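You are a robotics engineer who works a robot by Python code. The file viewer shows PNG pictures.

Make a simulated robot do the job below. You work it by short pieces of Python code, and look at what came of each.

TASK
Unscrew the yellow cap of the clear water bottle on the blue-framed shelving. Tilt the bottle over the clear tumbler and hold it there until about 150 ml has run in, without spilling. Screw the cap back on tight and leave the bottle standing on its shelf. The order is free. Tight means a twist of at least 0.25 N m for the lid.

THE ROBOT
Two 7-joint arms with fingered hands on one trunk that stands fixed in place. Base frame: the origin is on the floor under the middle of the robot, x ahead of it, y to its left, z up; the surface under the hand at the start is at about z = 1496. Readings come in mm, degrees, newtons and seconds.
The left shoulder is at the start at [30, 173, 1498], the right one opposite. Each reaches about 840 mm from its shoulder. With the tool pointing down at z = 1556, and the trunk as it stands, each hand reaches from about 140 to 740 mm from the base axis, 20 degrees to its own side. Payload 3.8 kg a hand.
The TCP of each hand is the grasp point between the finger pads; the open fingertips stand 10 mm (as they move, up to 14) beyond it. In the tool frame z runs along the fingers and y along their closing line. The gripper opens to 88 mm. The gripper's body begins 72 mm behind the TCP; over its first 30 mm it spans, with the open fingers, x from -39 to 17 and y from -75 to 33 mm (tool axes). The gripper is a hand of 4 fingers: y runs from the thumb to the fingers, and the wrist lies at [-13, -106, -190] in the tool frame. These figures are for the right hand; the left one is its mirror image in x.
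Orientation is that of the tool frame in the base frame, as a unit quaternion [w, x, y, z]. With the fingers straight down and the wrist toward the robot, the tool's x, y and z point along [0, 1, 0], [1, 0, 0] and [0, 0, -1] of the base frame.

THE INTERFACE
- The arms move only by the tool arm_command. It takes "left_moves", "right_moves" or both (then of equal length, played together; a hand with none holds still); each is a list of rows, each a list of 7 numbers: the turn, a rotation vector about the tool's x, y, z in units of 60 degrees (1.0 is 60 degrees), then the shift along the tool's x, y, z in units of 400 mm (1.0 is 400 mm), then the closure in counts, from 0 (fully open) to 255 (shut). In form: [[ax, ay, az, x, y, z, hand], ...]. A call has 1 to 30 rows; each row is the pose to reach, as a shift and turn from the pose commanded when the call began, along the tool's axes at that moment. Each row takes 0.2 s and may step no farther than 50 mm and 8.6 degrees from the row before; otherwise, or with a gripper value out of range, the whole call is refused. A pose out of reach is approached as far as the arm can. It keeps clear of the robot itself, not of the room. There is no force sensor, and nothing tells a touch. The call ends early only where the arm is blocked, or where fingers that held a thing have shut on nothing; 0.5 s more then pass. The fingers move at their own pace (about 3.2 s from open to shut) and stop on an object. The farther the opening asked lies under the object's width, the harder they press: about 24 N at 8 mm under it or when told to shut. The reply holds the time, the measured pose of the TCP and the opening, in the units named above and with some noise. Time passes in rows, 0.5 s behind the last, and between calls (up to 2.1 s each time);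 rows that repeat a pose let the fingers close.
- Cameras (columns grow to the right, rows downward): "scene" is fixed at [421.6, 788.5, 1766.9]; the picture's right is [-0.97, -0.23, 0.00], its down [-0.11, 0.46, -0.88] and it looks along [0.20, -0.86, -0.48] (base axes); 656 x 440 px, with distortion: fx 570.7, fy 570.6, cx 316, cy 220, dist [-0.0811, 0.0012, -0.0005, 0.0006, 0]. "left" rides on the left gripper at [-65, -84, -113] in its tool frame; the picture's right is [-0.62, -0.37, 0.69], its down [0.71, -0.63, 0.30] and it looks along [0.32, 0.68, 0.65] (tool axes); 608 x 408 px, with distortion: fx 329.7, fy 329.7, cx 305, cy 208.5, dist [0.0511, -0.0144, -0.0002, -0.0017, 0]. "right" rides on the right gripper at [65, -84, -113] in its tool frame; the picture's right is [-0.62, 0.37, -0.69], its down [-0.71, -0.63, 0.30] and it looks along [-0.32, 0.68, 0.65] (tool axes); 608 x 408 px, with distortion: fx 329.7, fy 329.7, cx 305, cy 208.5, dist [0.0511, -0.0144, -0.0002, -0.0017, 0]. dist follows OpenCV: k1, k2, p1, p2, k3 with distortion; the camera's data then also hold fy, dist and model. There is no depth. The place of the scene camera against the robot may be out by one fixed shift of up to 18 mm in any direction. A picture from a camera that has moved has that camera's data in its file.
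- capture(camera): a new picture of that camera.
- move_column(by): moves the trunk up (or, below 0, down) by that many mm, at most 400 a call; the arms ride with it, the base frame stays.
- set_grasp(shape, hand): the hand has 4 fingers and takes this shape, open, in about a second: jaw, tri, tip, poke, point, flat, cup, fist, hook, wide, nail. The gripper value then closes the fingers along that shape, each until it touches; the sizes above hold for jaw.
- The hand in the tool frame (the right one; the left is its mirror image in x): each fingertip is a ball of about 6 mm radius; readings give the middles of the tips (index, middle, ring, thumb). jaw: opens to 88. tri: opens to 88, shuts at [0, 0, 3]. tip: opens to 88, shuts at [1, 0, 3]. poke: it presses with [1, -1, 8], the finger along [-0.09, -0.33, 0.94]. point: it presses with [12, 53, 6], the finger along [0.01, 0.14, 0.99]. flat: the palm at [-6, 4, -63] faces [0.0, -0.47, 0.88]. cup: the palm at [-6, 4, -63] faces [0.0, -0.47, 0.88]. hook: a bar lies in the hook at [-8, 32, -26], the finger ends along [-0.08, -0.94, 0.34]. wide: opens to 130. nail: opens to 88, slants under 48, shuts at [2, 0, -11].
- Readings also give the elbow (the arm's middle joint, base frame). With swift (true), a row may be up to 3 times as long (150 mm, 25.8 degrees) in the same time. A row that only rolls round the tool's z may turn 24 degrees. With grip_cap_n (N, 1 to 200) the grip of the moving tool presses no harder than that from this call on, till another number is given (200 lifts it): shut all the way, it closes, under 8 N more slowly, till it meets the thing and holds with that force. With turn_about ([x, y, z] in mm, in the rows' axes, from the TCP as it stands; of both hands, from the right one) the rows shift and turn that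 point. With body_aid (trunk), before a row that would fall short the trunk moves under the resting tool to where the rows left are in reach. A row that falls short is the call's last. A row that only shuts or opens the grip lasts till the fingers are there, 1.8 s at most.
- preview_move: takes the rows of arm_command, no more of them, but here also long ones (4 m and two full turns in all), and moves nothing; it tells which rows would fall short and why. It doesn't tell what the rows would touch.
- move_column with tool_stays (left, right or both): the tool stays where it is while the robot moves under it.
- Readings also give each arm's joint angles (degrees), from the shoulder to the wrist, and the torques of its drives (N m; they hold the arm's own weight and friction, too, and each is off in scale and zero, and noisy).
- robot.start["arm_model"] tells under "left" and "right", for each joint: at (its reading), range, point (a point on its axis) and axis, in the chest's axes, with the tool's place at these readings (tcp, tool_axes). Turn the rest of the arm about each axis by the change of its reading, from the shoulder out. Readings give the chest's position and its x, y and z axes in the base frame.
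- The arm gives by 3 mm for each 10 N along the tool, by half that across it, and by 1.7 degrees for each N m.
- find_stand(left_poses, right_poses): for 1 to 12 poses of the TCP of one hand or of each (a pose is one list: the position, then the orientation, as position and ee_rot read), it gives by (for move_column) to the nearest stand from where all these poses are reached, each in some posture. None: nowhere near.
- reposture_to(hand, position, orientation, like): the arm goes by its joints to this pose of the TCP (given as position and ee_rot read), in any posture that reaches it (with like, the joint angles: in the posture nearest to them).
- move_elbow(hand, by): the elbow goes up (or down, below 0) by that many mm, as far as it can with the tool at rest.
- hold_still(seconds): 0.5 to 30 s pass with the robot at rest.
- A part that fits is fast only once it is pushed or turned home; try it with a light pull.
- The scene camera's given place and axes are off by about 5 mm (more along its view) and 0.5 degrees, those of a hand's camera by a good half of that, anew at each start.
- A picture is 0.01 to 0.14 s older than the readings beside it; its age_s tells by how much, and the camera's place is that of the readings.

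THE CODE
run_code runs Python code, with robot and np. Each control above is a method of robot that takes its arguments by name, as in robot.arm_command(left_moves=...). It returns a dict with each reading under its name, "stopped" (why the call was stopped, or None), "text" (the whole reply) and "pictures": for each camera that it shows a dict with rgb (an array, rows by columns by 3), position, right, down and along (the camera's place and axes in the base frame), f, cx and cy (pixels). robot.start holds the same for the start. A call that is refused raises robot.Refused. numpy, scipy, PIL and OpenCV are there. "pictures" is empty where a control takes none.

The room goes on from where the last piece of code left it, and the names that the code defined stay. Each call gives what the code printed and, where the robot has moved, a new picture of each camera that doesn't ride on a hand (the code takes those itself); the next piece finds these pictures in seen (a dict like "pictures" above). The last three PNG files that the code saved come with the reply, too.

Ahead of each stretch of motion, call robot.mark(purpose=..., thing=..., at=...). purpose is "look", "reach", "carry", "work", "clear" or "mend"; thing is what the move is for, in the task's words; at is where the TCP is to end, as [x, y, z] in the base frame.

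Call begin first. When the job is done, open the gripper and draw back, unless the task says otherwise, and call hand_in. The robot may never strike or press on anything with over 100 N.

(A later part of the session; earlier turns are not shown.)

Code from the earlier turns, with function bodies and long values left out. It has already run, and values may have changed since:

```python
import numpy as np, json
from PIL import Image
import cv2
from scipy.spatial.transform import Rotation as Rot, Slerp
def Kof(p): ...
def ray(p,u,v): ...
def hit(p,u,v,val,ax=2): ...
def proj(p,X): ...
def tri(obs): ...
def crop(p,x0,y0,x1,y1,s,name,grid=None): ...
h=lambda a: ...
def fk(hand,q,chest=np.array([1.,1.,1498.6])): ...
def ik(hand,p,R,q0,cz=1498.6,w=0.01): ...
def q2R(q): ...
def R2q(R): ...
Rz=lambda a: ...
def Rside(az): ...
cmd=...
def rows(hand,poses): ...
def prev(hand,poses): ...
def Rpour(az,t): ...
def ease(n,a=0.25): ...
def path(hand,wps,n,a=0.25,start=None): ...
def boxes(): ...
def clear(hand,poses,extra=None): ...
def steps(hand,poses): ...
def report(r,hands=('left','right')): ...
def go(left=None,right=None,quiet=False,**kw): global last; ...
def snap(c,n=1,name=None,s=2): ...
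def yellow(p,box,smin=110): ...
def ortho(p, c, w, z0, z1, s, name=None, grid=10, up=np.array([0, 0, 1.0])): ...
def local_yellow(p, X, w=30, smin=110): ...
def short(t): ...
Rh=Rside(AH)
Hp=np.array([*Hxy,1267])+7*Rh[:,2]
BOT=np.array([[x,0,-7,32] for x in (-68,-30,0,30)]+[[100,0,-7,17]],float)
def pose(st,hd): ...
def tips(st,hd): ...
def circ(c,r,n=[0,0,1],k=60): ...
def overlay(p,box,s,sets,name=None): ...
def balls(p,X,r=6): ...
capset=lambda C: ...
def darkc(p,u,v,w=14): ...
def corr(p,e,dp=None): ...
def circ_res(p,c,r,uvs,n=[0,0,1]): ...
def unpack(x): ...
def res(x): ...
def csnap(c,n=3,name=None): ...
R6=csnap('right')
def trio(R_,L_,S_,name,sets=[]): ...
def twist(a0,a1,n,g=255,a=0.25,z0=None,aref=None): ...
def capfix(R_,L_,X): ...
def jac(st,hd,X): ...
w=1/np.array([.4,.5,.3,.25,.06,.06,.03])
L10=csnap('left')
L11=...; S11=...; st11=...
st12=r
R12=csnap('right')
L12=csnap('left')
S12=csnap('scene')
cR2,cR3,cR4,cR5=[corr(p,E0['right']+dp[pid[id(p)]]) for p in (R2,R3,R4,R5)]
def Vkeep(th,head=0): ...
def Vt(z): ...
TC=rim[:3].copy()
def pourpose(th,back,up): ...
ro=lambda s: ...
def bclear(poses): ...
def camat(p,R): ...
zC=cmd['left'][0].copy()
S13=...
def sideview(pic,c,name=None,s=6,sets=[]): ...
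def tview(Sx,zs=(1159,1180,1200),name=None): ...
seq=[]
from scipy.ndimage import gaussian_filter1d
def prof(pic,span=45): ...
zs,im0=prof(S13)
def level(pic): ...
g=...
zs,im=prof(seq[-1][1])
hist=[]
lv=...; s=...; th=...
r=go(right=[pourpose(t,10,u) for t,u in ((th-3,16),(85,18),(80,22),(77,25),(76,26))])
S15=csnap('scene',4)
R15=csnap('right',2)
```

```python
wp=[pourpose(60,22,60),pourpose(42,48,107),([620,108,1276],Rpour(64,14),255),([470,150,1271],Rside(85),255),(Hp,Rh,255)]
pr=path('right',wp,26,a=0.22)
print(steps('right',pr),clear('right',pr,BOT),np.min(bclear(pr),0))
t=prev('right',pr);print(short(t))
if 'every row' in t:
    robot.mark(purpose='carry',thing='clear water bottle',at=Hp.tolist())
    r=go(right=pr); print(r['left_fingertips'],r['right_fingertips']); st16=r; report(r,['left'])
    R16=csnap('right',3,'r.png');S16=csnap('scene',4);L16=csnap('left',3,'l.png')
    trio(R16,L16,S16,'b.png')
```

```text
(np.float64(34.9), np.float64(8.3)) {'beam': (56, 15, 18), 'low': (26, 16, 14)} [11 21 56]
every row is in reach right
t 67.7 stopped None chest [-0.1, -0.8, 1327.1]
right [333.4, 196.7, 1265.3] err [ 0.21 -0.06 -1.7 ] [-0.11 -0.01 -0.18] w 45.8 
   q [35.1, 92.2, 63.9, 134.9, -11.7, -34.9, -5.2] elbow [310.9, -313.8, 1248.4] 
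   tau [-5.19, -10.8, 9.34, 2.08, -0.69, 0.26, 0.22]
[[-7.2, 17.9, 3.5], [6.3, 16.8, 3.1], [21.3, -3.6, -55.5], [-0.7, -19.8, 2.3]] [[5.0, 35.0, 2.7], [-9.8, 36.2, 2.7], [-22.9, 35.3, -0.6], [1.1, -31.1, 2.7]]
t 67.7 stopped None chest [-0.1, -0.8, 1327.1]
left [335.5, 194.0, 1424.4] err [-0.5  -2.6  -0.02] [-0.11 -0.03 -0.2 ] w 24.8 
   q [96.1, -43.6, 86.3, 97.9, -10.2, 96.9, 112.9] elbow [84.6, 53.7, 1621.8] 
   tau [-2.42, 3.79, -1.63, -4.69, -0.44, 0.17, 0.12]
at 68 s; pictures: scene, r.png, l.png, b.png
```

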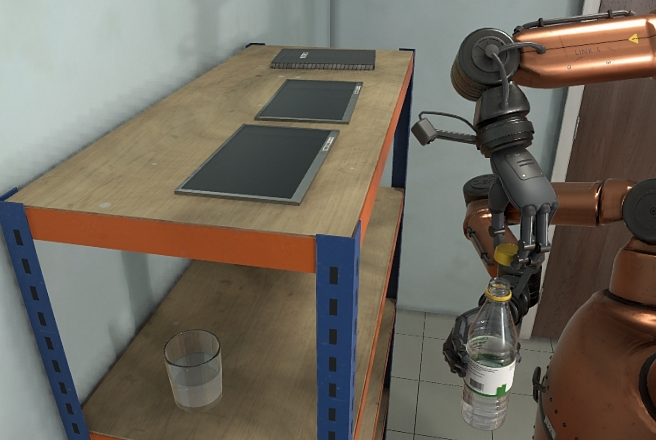

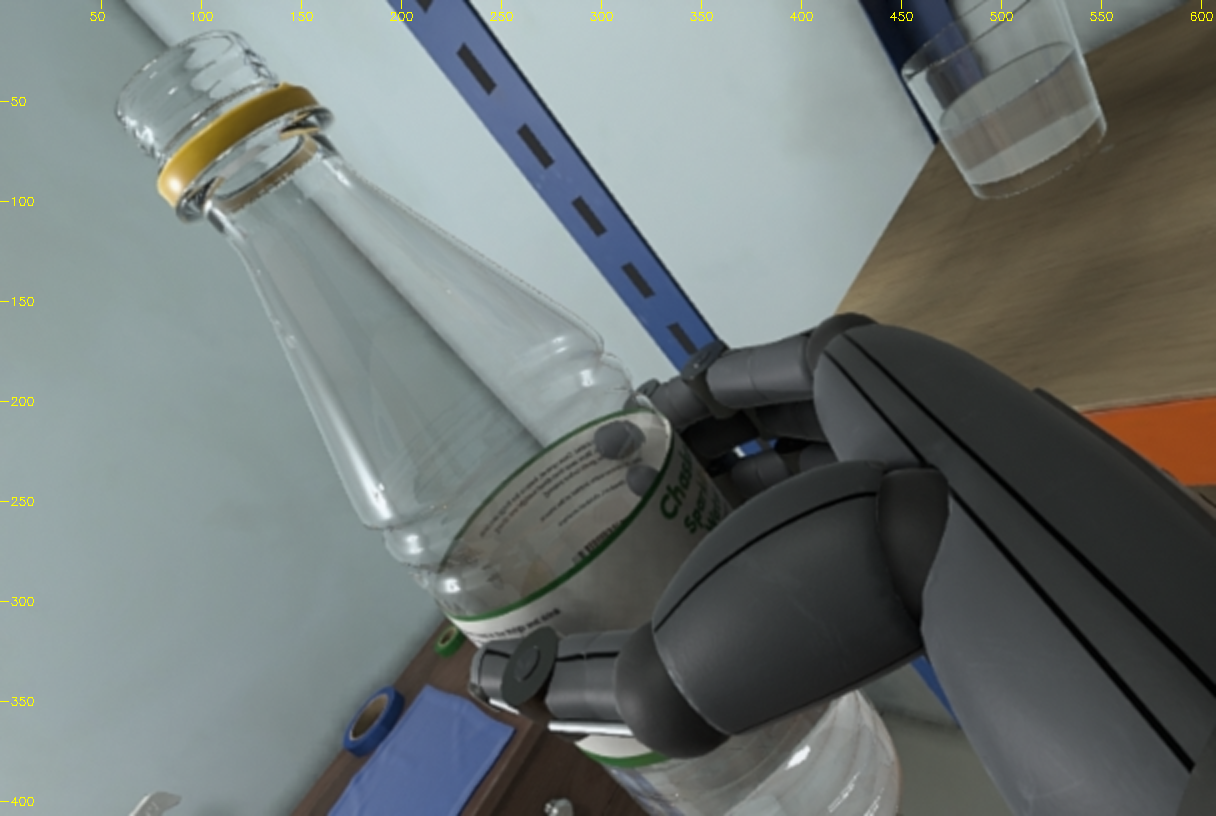

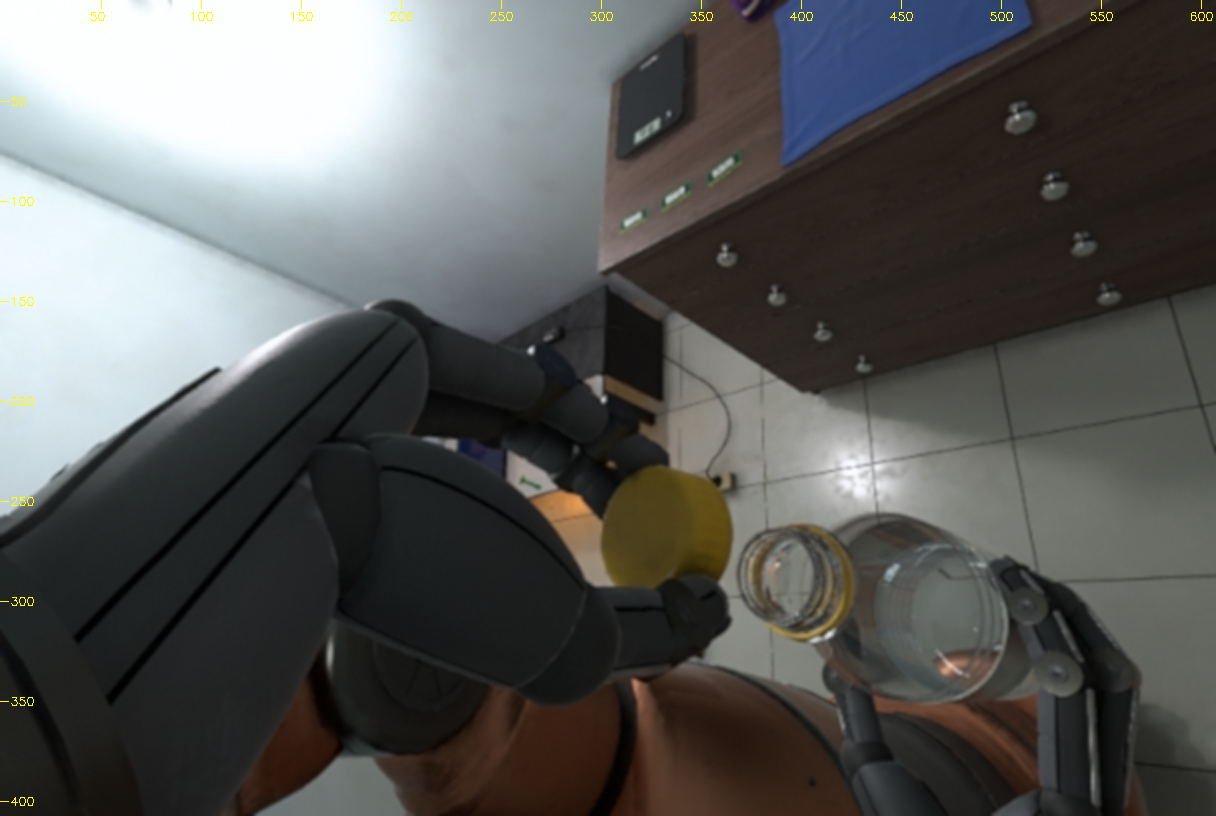

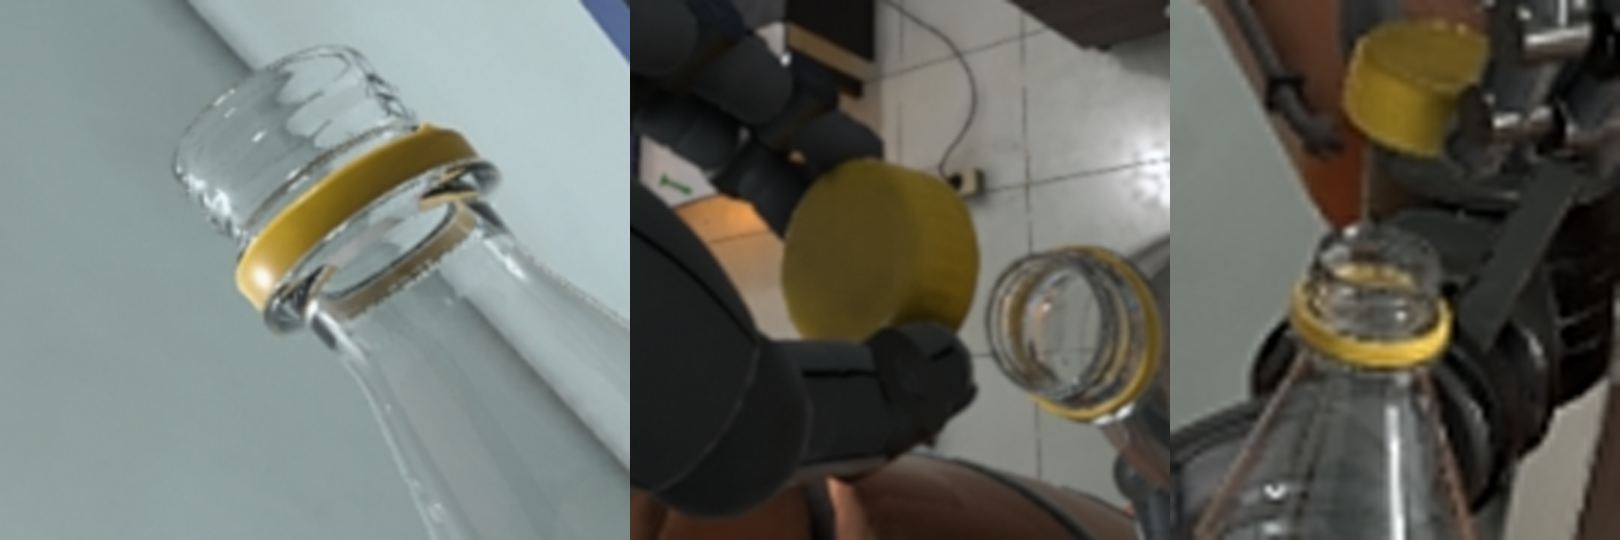

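```python
def outline(p,X,w=24,smin=110,vmin=40):
    d=X-p['position'];d/=np.linalg.norm(d);rt=np.cross(d,[0,0,1]);rt/=np.linalg.norm(rt);up=np.cross(rt,d)
    g=np.arange(-w,w,0.2);XX=X+g[None,:,None]*rt+g[:,None,None]*up
    uv=proj(p,XX.reshape(-1,3)).reshape(len(g),len(g),2).astype(np.float32)
    hsv=cv2.cvtColor(cv2.remap(p['rgb'],uv[...,0],uv[...,1],cv2.INTER_LINEAR),cv2.COLOR_RGB2HSV)
    m=(hsv[...,0]>17)&(hsv[...,0]<33)&(hsv[...,1]>smin)&(hsv[...,2]>vmin)
    return m
mo=tri([(R16,268/3-.5,118/3-.5),(L16,250+(1052-630)/3-.5,180+326/3-.5),(S16,465+(1377-1170)/6-.5,240+260/6-.5)]);print('mouth',mo)
fl=tri([(R16,381/3-.5,246/3-.5),(L16,250+(1088-630)/3-.5,180+334/3-.5),(S16,465+(1371-1170)/6-.5,240+326/6-.5)]);print('flange',fl)
p,R=pose(st16,'right');print(R.T@(mo[0]-p),R.T@(fl[0]-p))
M16=mo[0]; G16=p+R@[0,1.2,-0.8]; ax16=(M16-G16)/np.linalg.norm(M16-G16);print(ax16,np.degrees(np.arccos(ax16[2])))
sets=[(circ(M16,12.3,ax16),(255,0,0)),(circ(M16-18*ax16,16,ax16),(0,0,255)),(circ(M16-101.5*ax16,32,ax16),(255,0,0)),(circ(M16-151.5*ax16,32,ax16),(255,0,0)),(circ(M16-210*ax16,30,ax16),(255,0,0))]
Image.fromarray(np.hstack([overlay(R16,(0,0,460,408),2,sets),overlay(L16,(350,190,560,394),4,sets)])).save('a.png')
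Image.fromarray(np.hstack([overlay(S16,(440,235,550,440),5,sets),overlay(S16,(440,235,550,440),5,[]),overlay(S12,(440,235,550,440),5,[])])).save('b.png')
ortho(R16,[TC[0],TC[1],0],46,1130,1260,7,'c.png');
```

```text
mouth (array([ 338.9 ,  191.62, 1379.49]), [array([-0.3, -4.4]), array([-0.6,  0.1]), array([0.3, 1.1])])
flange (array([ 337.84,  192.23, 1363.98]), [array([-1.9, -3.9]), array([0.3, 0.7]), array([0.2, 1.1])])
[114.18   3.99  -6.54] [98.67  3.12 -5.65]
[ 0.04 -0.04  1.  ] 3.1034024371167988
at 68 s; pictures: a.png, b.png, c.png
```

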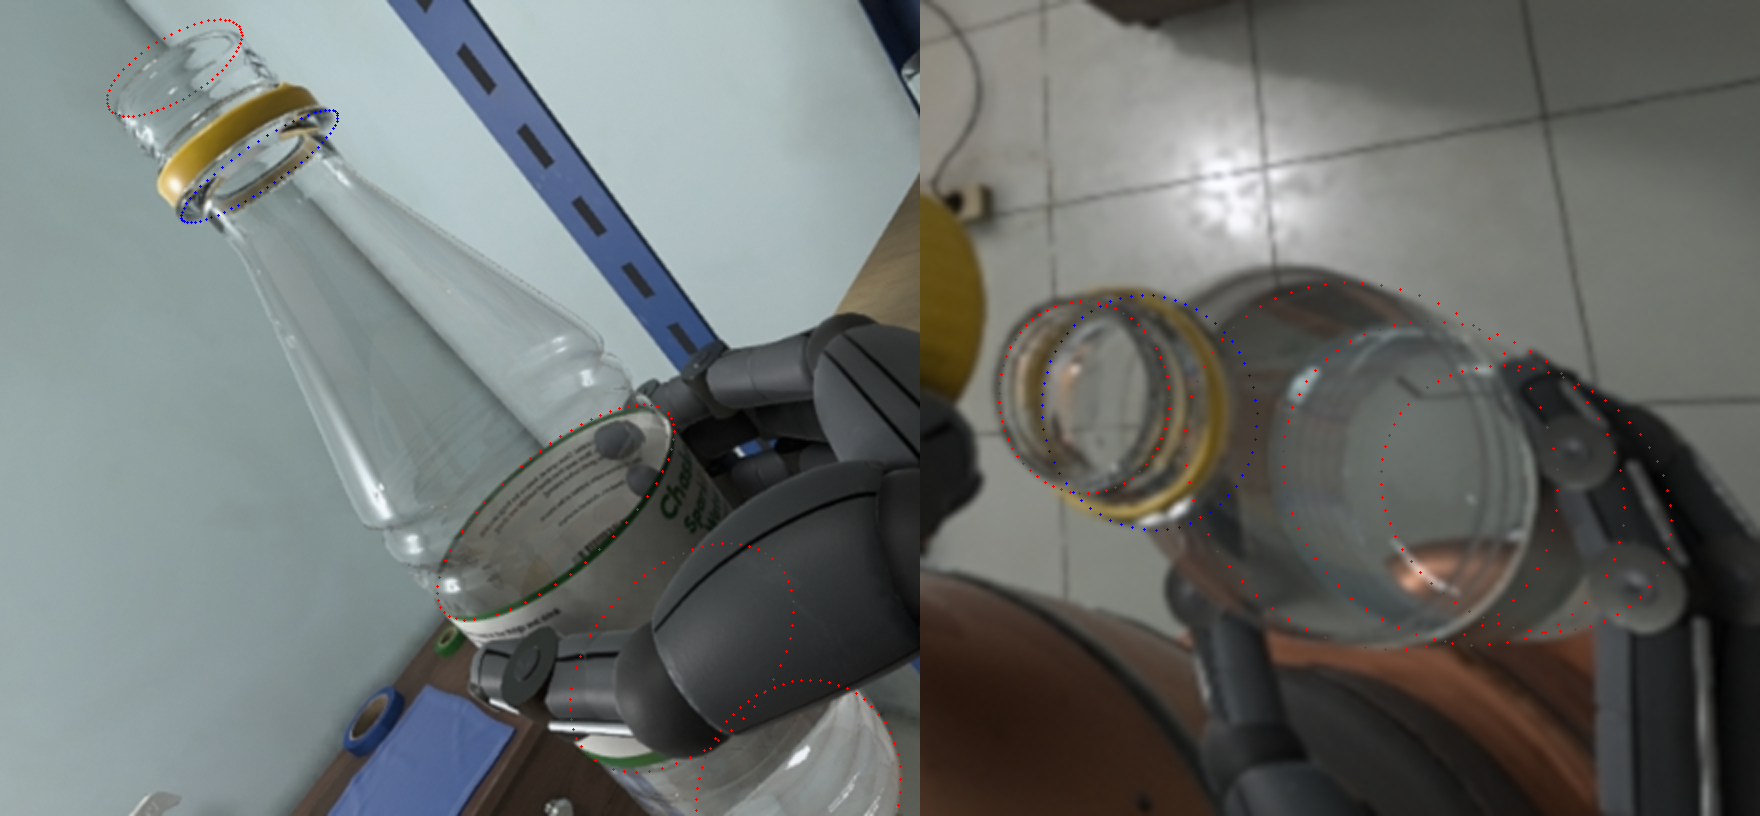

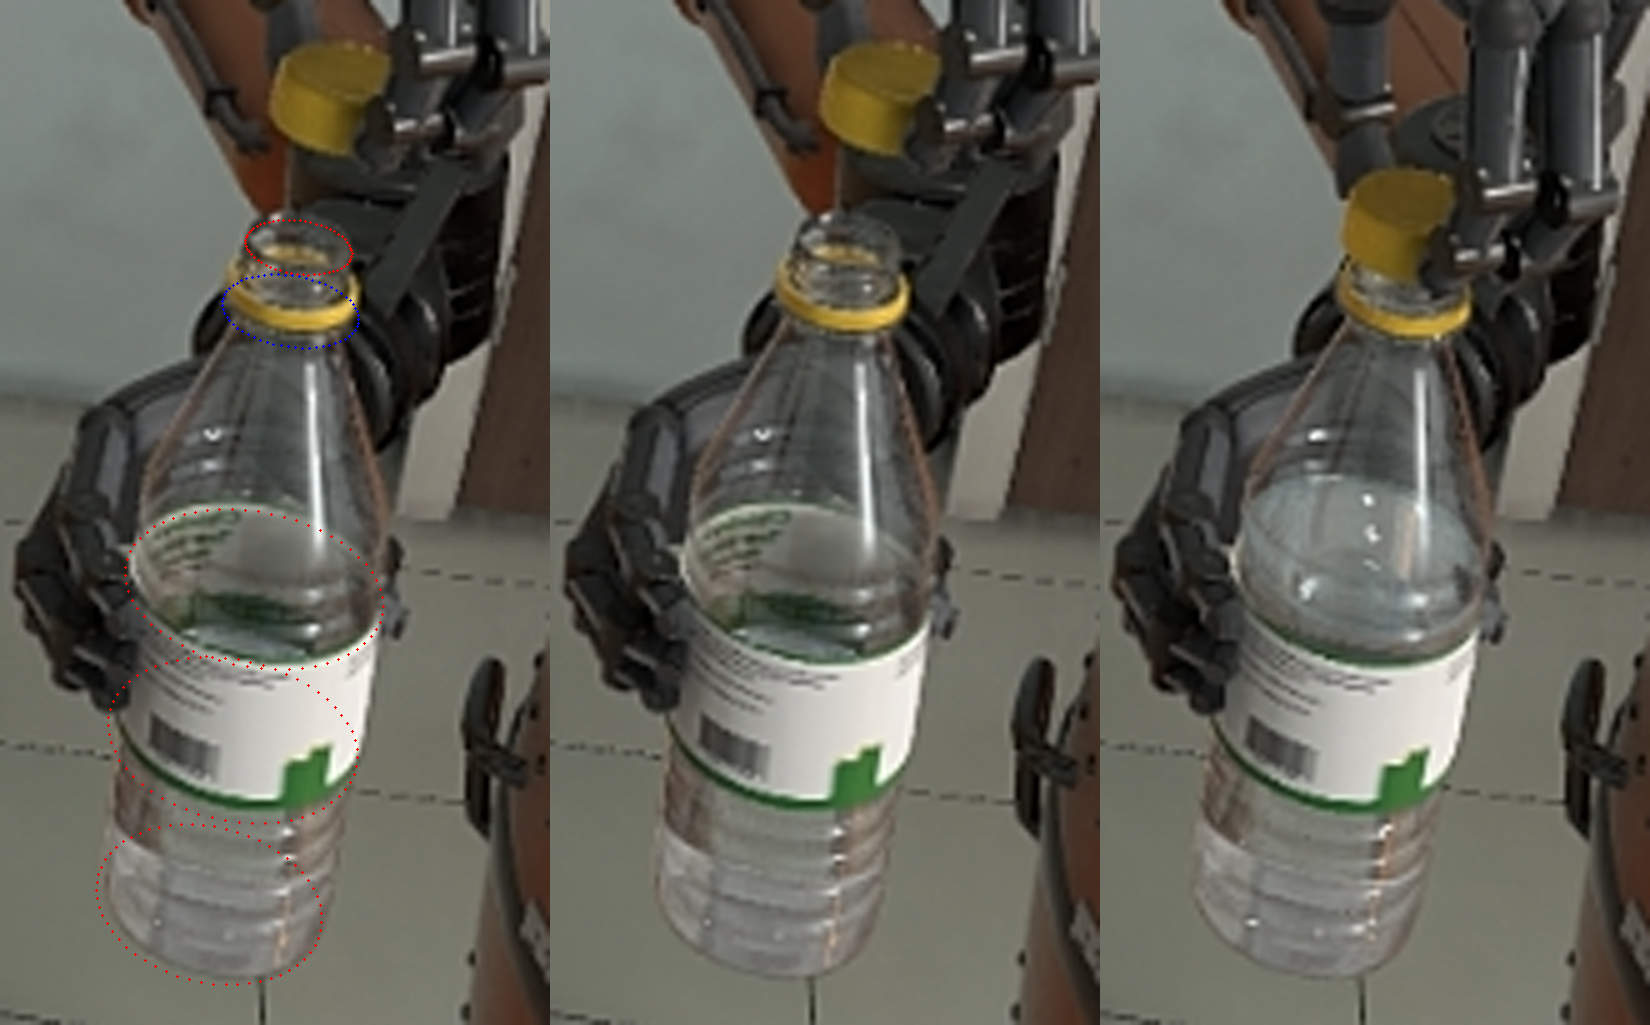

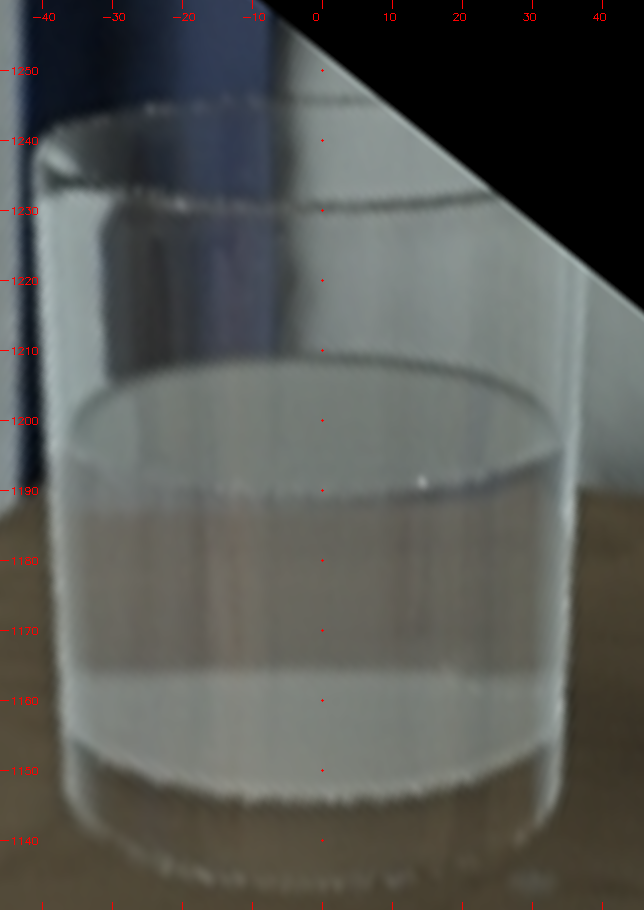

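```python
ax=ax16+[0.005,0,0];ax/=np.linalg.norm(ax)
dR=Rot.from_rotvec(np.cross(ax,[0,0,1])).as_matrix()
MT=np.array([337.2,195.0,1380.5])
p,R=pose(st16,'right')
Hp2=MT+dR@(p-M16)+0.5*(cmd['right'][0]-p); Rh2=dR@cmd['right'][1]
pr=path('right',[(Hp2,Rh2,255)],4,a=0.35);pr+=[pr[-1]]
pl=path('left',[(zC+[0,0,4.5],cmd['left'][1],255)],5,a=0.35)
robot.mark(purpose='carry',thing='yellow cap',at=[336,196,1384])
r=go(left=pl,right=pr); st17=r
R17=csnap('right');S17=csnap('scene',4);L17=csnap('left'); trio(R17,L17,S17,'b.png')
Image.fromarray(np.vstack([np.hstack([ortho(a,[337.2,195,0],26,1352,1402,9) for a in X]) for X in ((R17,L17,S17),(R12,L12,S12))])).save('a.png')
```

```text
t 69.0 stopped None chest [0.0, -0.8, 1327.0]
left [335.1, 195.5, 1393.4] err [-0.9  -1.1  -0.52] [-0.11 -0.03 -0.2 ] w 24.8 
   q [97.1, -45.1, 87.8, 102.5, -8.4, 91.8, 114.2] elbow [92.9, 41.7, 1619.8] 
   tau [-2.36, 3.92, -1.9, -4.52, -0.45, 0.16, 0.11]
right [336.8, 194.7, 1266.7] err [ 0.5  -0.8  -0.21] [ 0.05 -0.19  0.  ] w 46.1 
   q [34.0, 89.3, 63.9, 134.6, -10.8, -34.9, -6.2] elbow [313.2, -314.7, 1261.2] 
   tau [-4.62, -10.2, 9.59, 1.47, -0.81, 0.22, 0.14]
at 69 s; pictures: scene, b.png, a.png
```

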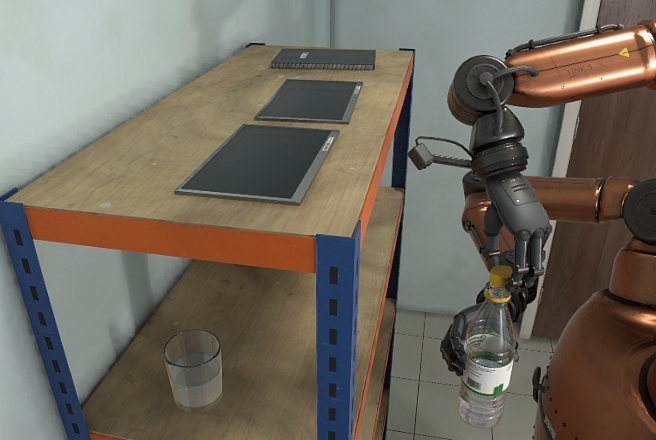

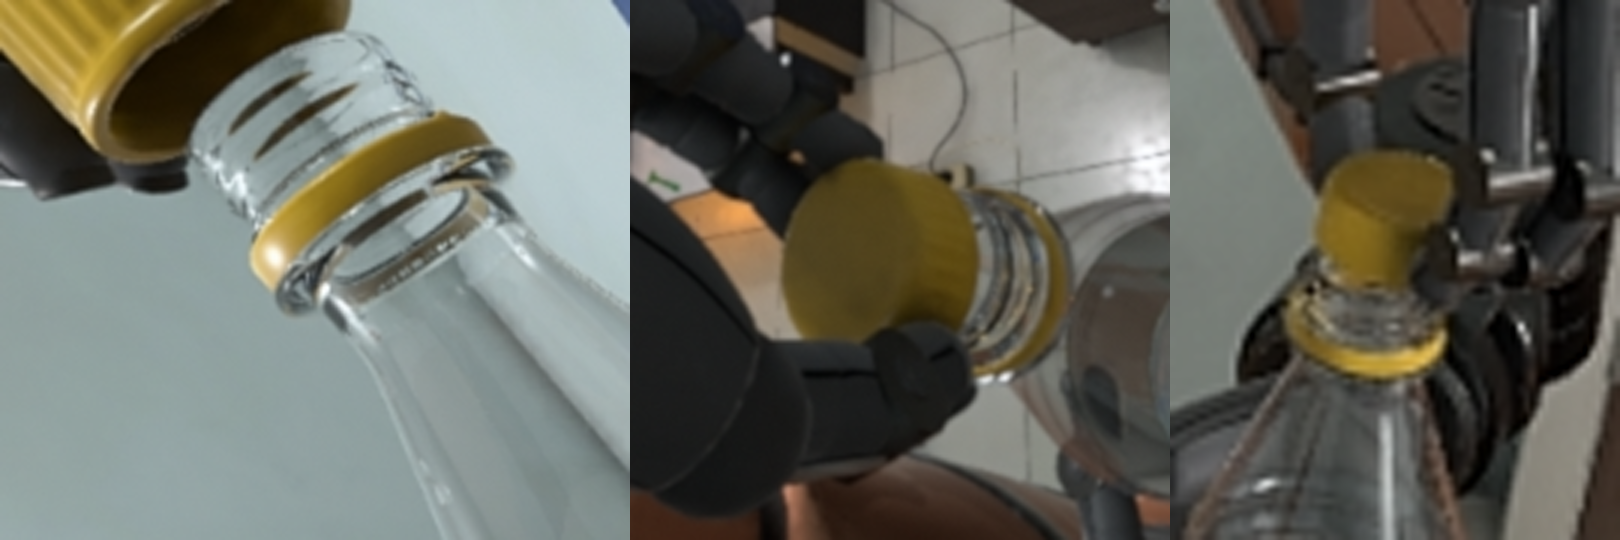

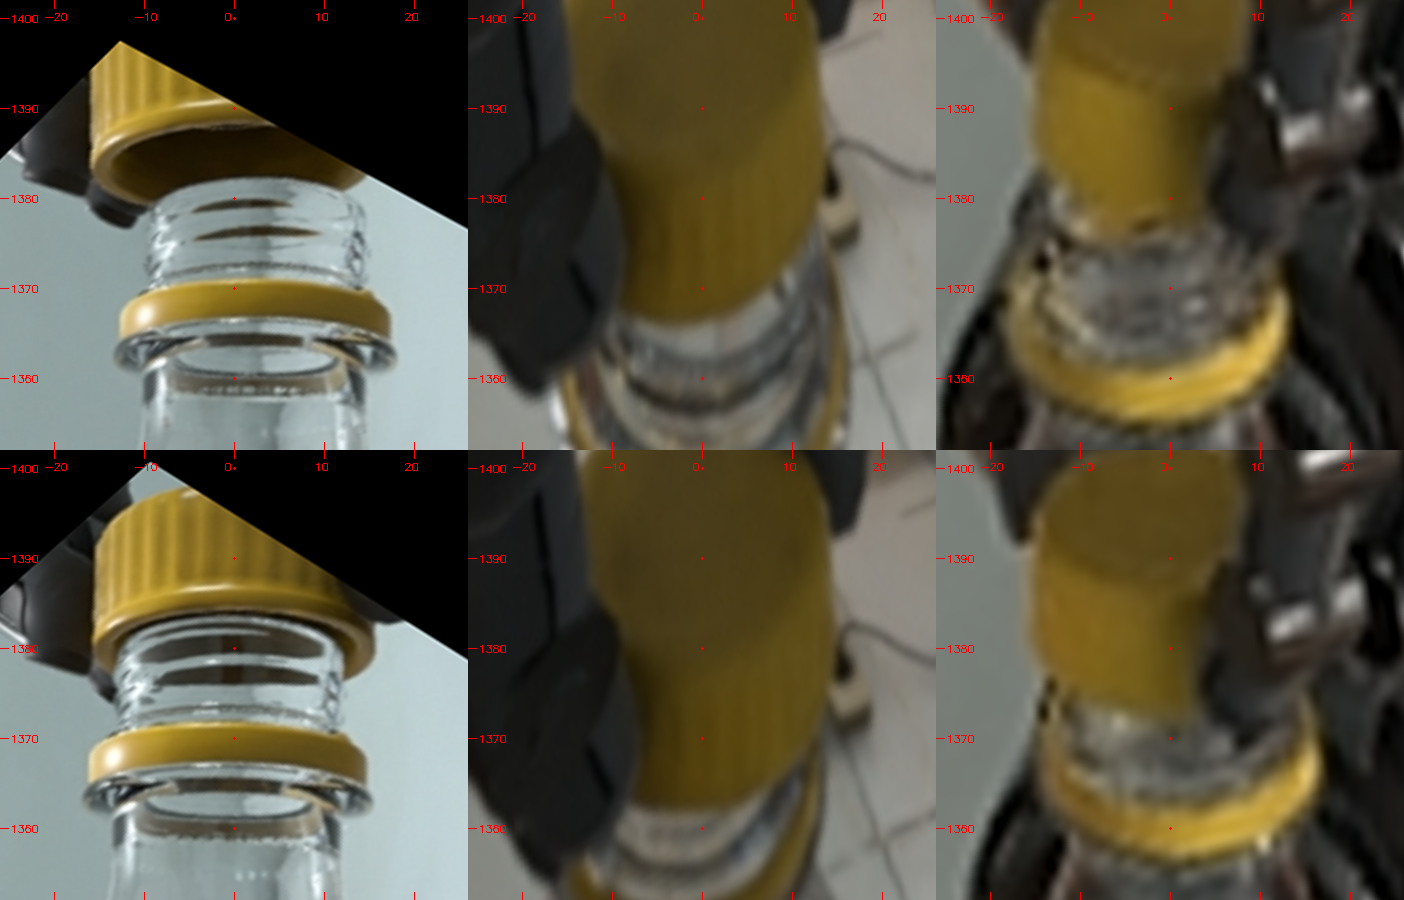

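```python
P0=cmd['left'][0]+[2.7,-0.5,0];print(P0);RL=cmd['left'][1]
pl=[(np.array([P0[0],P0[1],z]),RL,255) for z in (1392.5,1390.5,1387.5,1384.5,1382.5,1381.5)]
r=go(left=pl,grip_cap_n=11); st18=r; report(r,['right']); print(r['left_fingertips'])
R18=csnap('right');S18=csnap('scene',4);L18=csnap('left'); trio(R18,L18,S18,'b.png')
NK=np.array([339.6,194.5,0])
Image.fromarray(np.hstack([ortho(R6,[335.8,197.3,0],24,1352,1397,11),ortho(R18,NK,24,1352,1397,11)])).save('a.png')
```

```text
[ 338.7   196.1  1393.92]
t 70.6 stopped None chest [0.0, -0.8, 1327.1]
left [337.3, 195.9, 1384.3] err [-1.4 -0.2  2.8] [ 0.22  0.07 -0.09] w 25.3 
   q [98.0, -45.9, 88.7, 103.5, -7.7, 90.3, 114.5] elbow [95.6, 37.4, 1614.3] 
   tau [-1.66, 3.9, -0.77, -3.64, 0.43, -0.39, 0.08]
t 70.6 stopped None chest [0.0, -0.8, 1327.1]
right [336.3, 195.1, 1265.3] err [ 0.   -0.4  -1.61] [-0.06  0.19 -0.06] w 46.1 
   q [34.1, 89.4, 63.7, 134.6, -10.7, -34.9, -6.2] elbow [313.2, -314.7, 1261.2] 
   tau [-6.84, -11.37, 14.03, 3.78, -1.47, 0.63, 0.32]
[[-8.3, 17.0, 2.8], [7.4, 16.1, 3.4], [21.3, -3.6, -55.5], [0.2, -19.4, 1.5]]
at 71 s; pictures: scene, b.png, a.png
```

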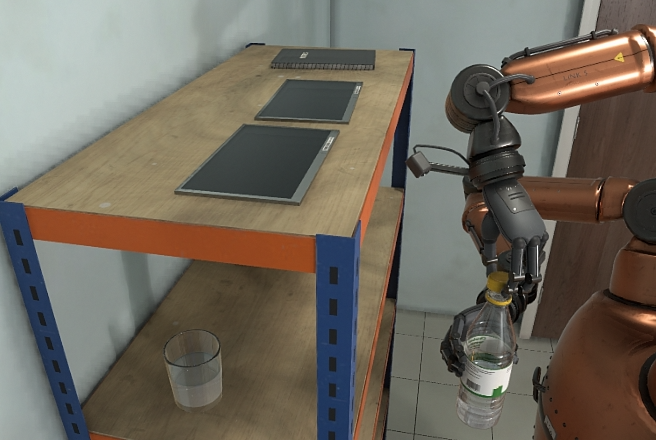

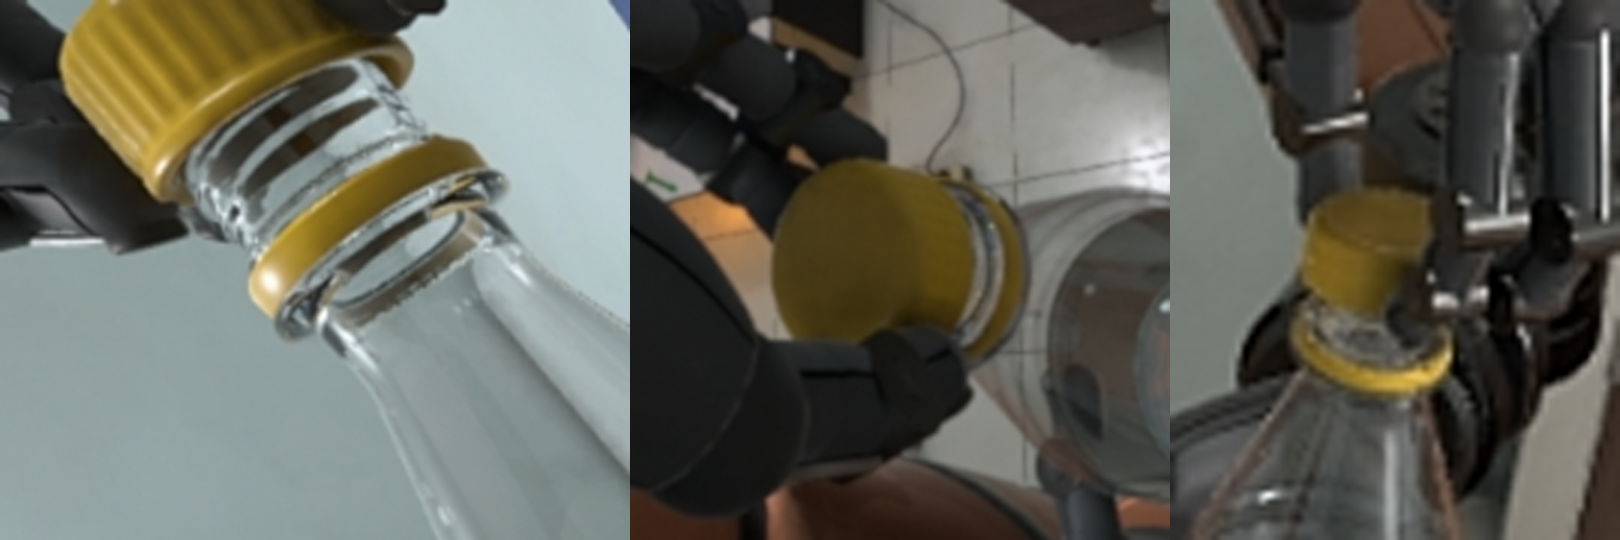

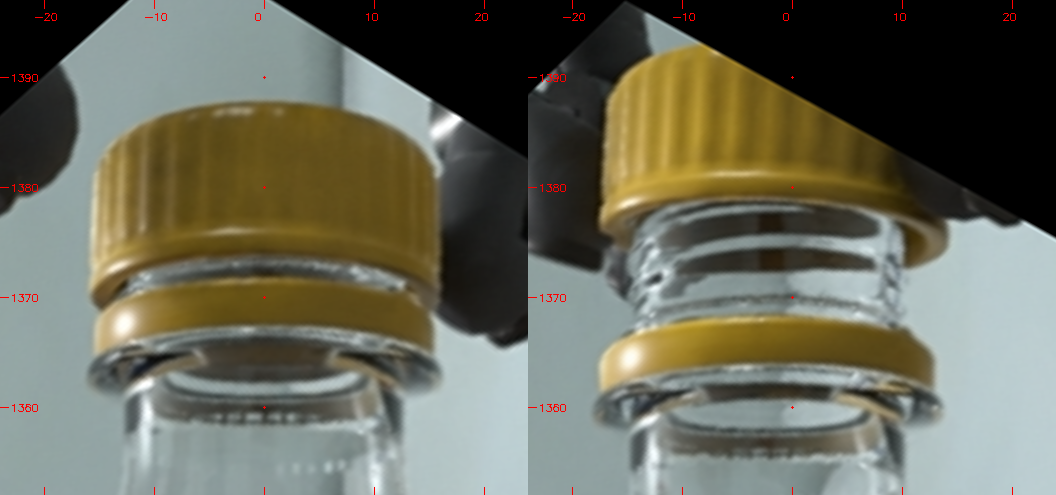

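```python
ims=[]
for a,st in ((L11,st11),(L12,st12),(L17,st17),(L18,st18)):
    p,R=pose(st,'left');c=p+R@[-1,-1.3,0]
    im=ortho(a,c,22,-65,35,9);ims.append(np.clip(im*1.7,0,255).astype(np.uint8))
Image.fromarray(np.hstack(ims)).save('a.png')
Image.fromarray(np.hstack([np.clip(overlay(a,(290,220,410,320),5,[])*1.7,0,255).astype(np.uint8) for a in (L11,L12,L18)])).save('b.png')
Image.fromarray(np.hstack([overlay(a,(475,260,525,315),10,[]) for a in (S11,S12,S18)])).save('c.png')
dt=np.array(st18['right_joint torques'])-np.mean([s['right_joint torques'] for s in (st16,st17)],0)
J=jac(st18,'right',np.array([338,195,1378.]));print(np.linalg.lstsq((J*w[:,None])[:,[0,1,2]],dt*w,rcond=None)[0])
```

```text
[-0.23  2.9   9.46]
at 71 s; pictures: a.png, b.png, c.png
```

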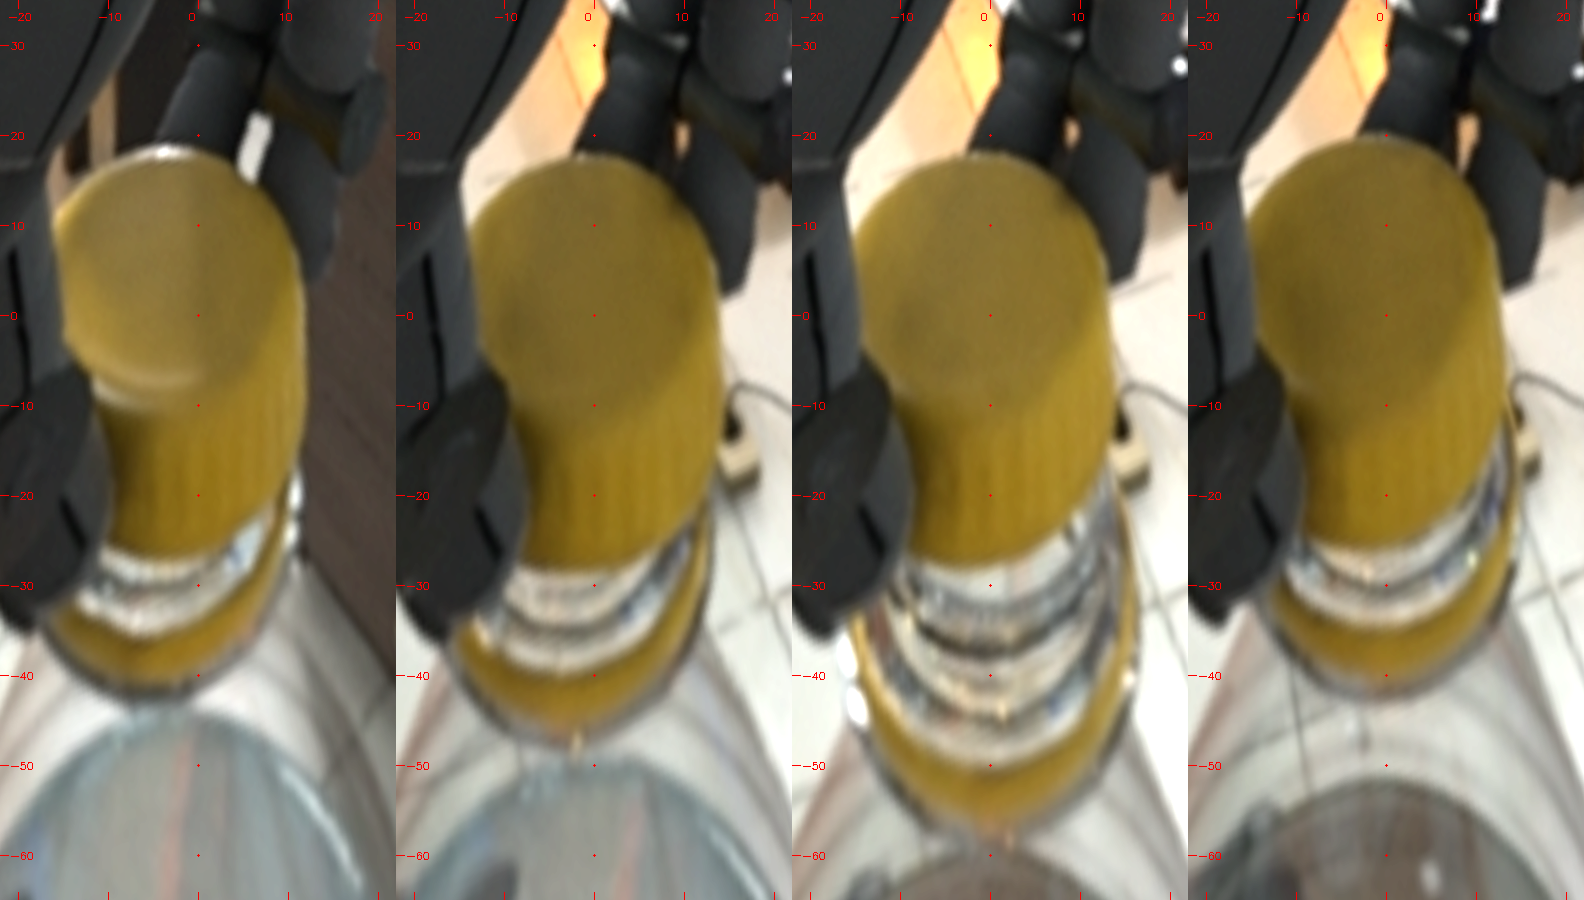

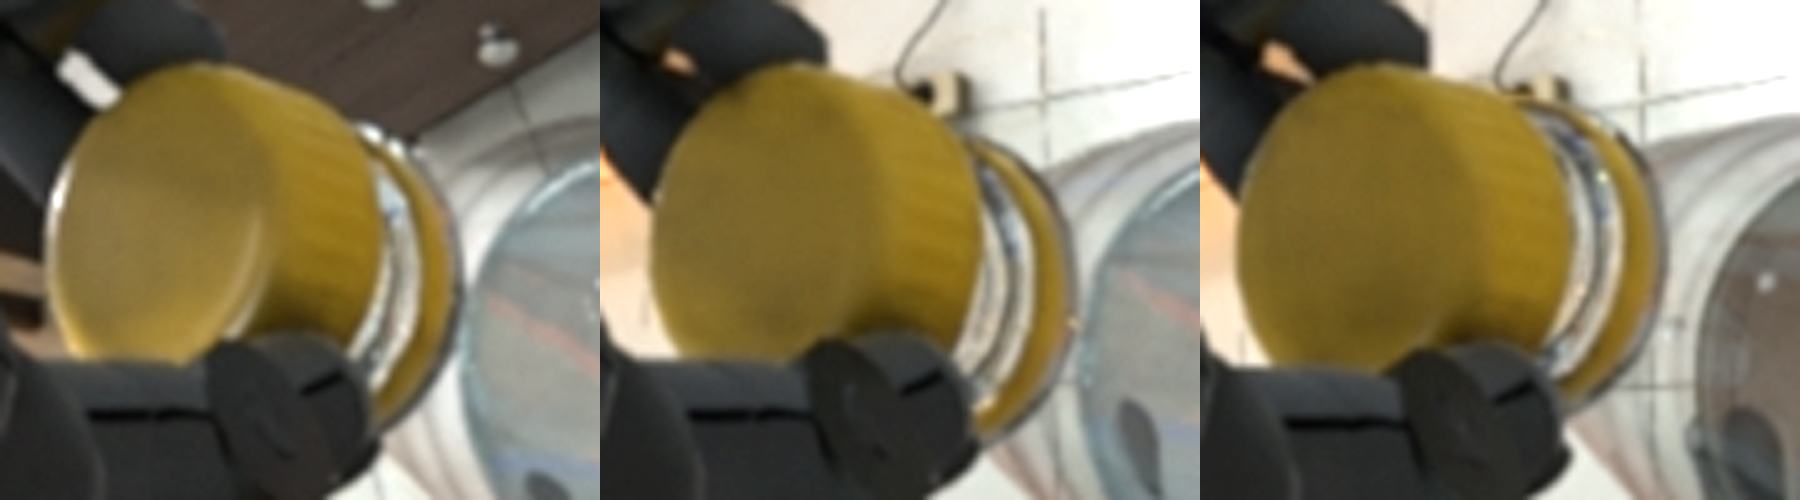

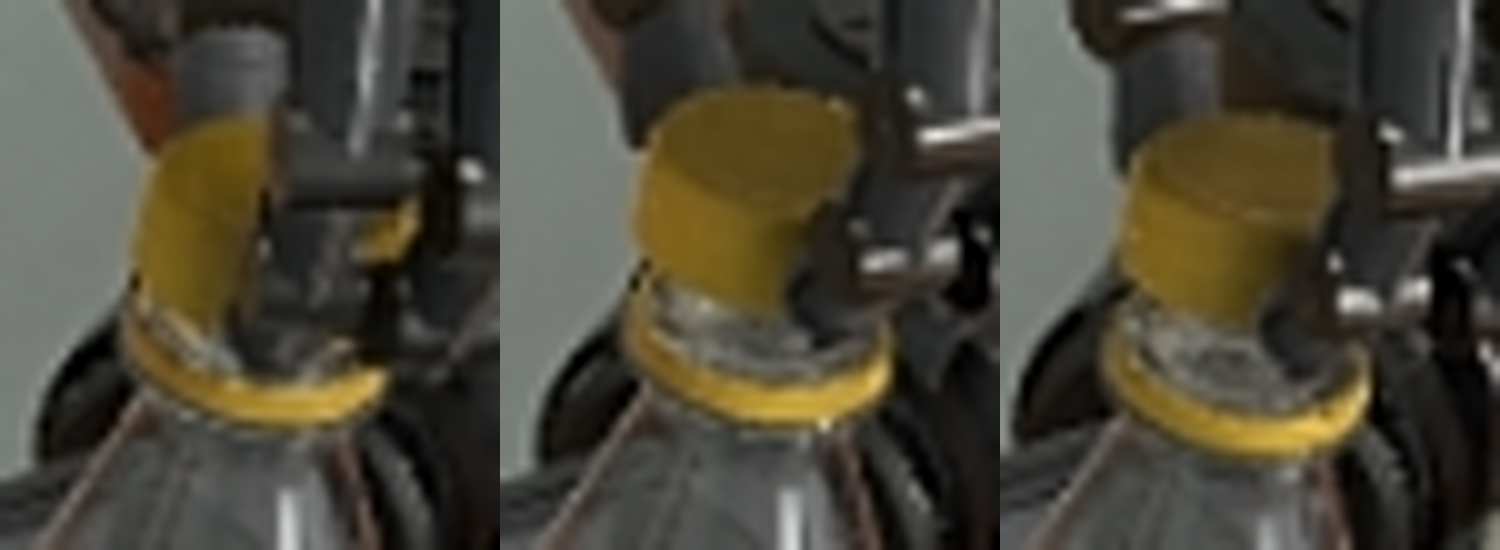

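```python
P1=P0+[1.0,2.7,0]
robot.mark(purpose='mend',thing='yellow cap',at=[P1[0],P1[1],1383])
pl=[(np.array([P0[0],P0[1],1386.5]),RL,255),(np.array([P0[0]+.3,P0[1]+.8,1390.3]),RL,255),(np.array([P1[0],P1[1],1390.5]),RL,255)]
r=go(left=pl); st19=r; report(r,['right']); print(r['left_fingertips'])
R19=csnap('right');S19=csnap('scene',4);L19=csnap('left'); trio(R19,L19,S19,'b.png')
Image.fromarray(np.hstack([ortho(R12,[337,196.5,0],24,1352,1397,11),ortho(R19,[339.6,196.5,0],24,1352,1397,11)])).save('c.png')
def lview(lst,name):
    ims=[]
    for a in lst:
        q=dict(L12);q['rgb']=a['rgb'];p,R=pose(st12,'left');c=p+R@[-1,-1.3,0]
        ims.append(np.clip(ortho(q,c,22,-65,35,9)*(1.7 if a['rgb'][250:280,320:345,0].mean()<140 else 1),0,255).astype(np.uint8))
    Image.fromarray(np.hstack(ims)).save(name)
lview([L10,L11,L12,L19],'a.png')
```

```text
t 71.6 stopped None chest [0.0, -0.7, 1327.1]
left [338.9, 197.2, 1389.3] err [-0.8 -1.6 -1.2] [ 0.    0.   -0.09] w 24.9 
   q [98.1, -45.6, 88.2, 102.7, -7.9, 90.9, 114.0] elbow [97.8, 42.8, 1618.2] 
   tau [-2.41, 4.7, -2.11, -4.52, -0.47, 0.03, 0.11]
t 71.6 stopped None chest [0.0, -0.7, 1327.1]
right [335.5, 195.4, 1267.2] err [-0.8  -0.1   0.29] [ 0.09 -0.13 -0.05] w 46.1 
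   q [34.0, 89.3, 63.9, 134.7, -10.8, -34.9, -6.2] elbow [316.2, -313.2, 1264.2] 
   tau [-5.03, -10.22, 9.31, 1.81, -0.8, 0.23, 0.12]
[[-8.3, 17.0, 2.8], [6.6, 17.0, 2.3], [21.3, -3.6, -55.5], [0.2, -19.4, 1.5]]
at 72 s; pictures: scene, b.png, c.png, a.png
```

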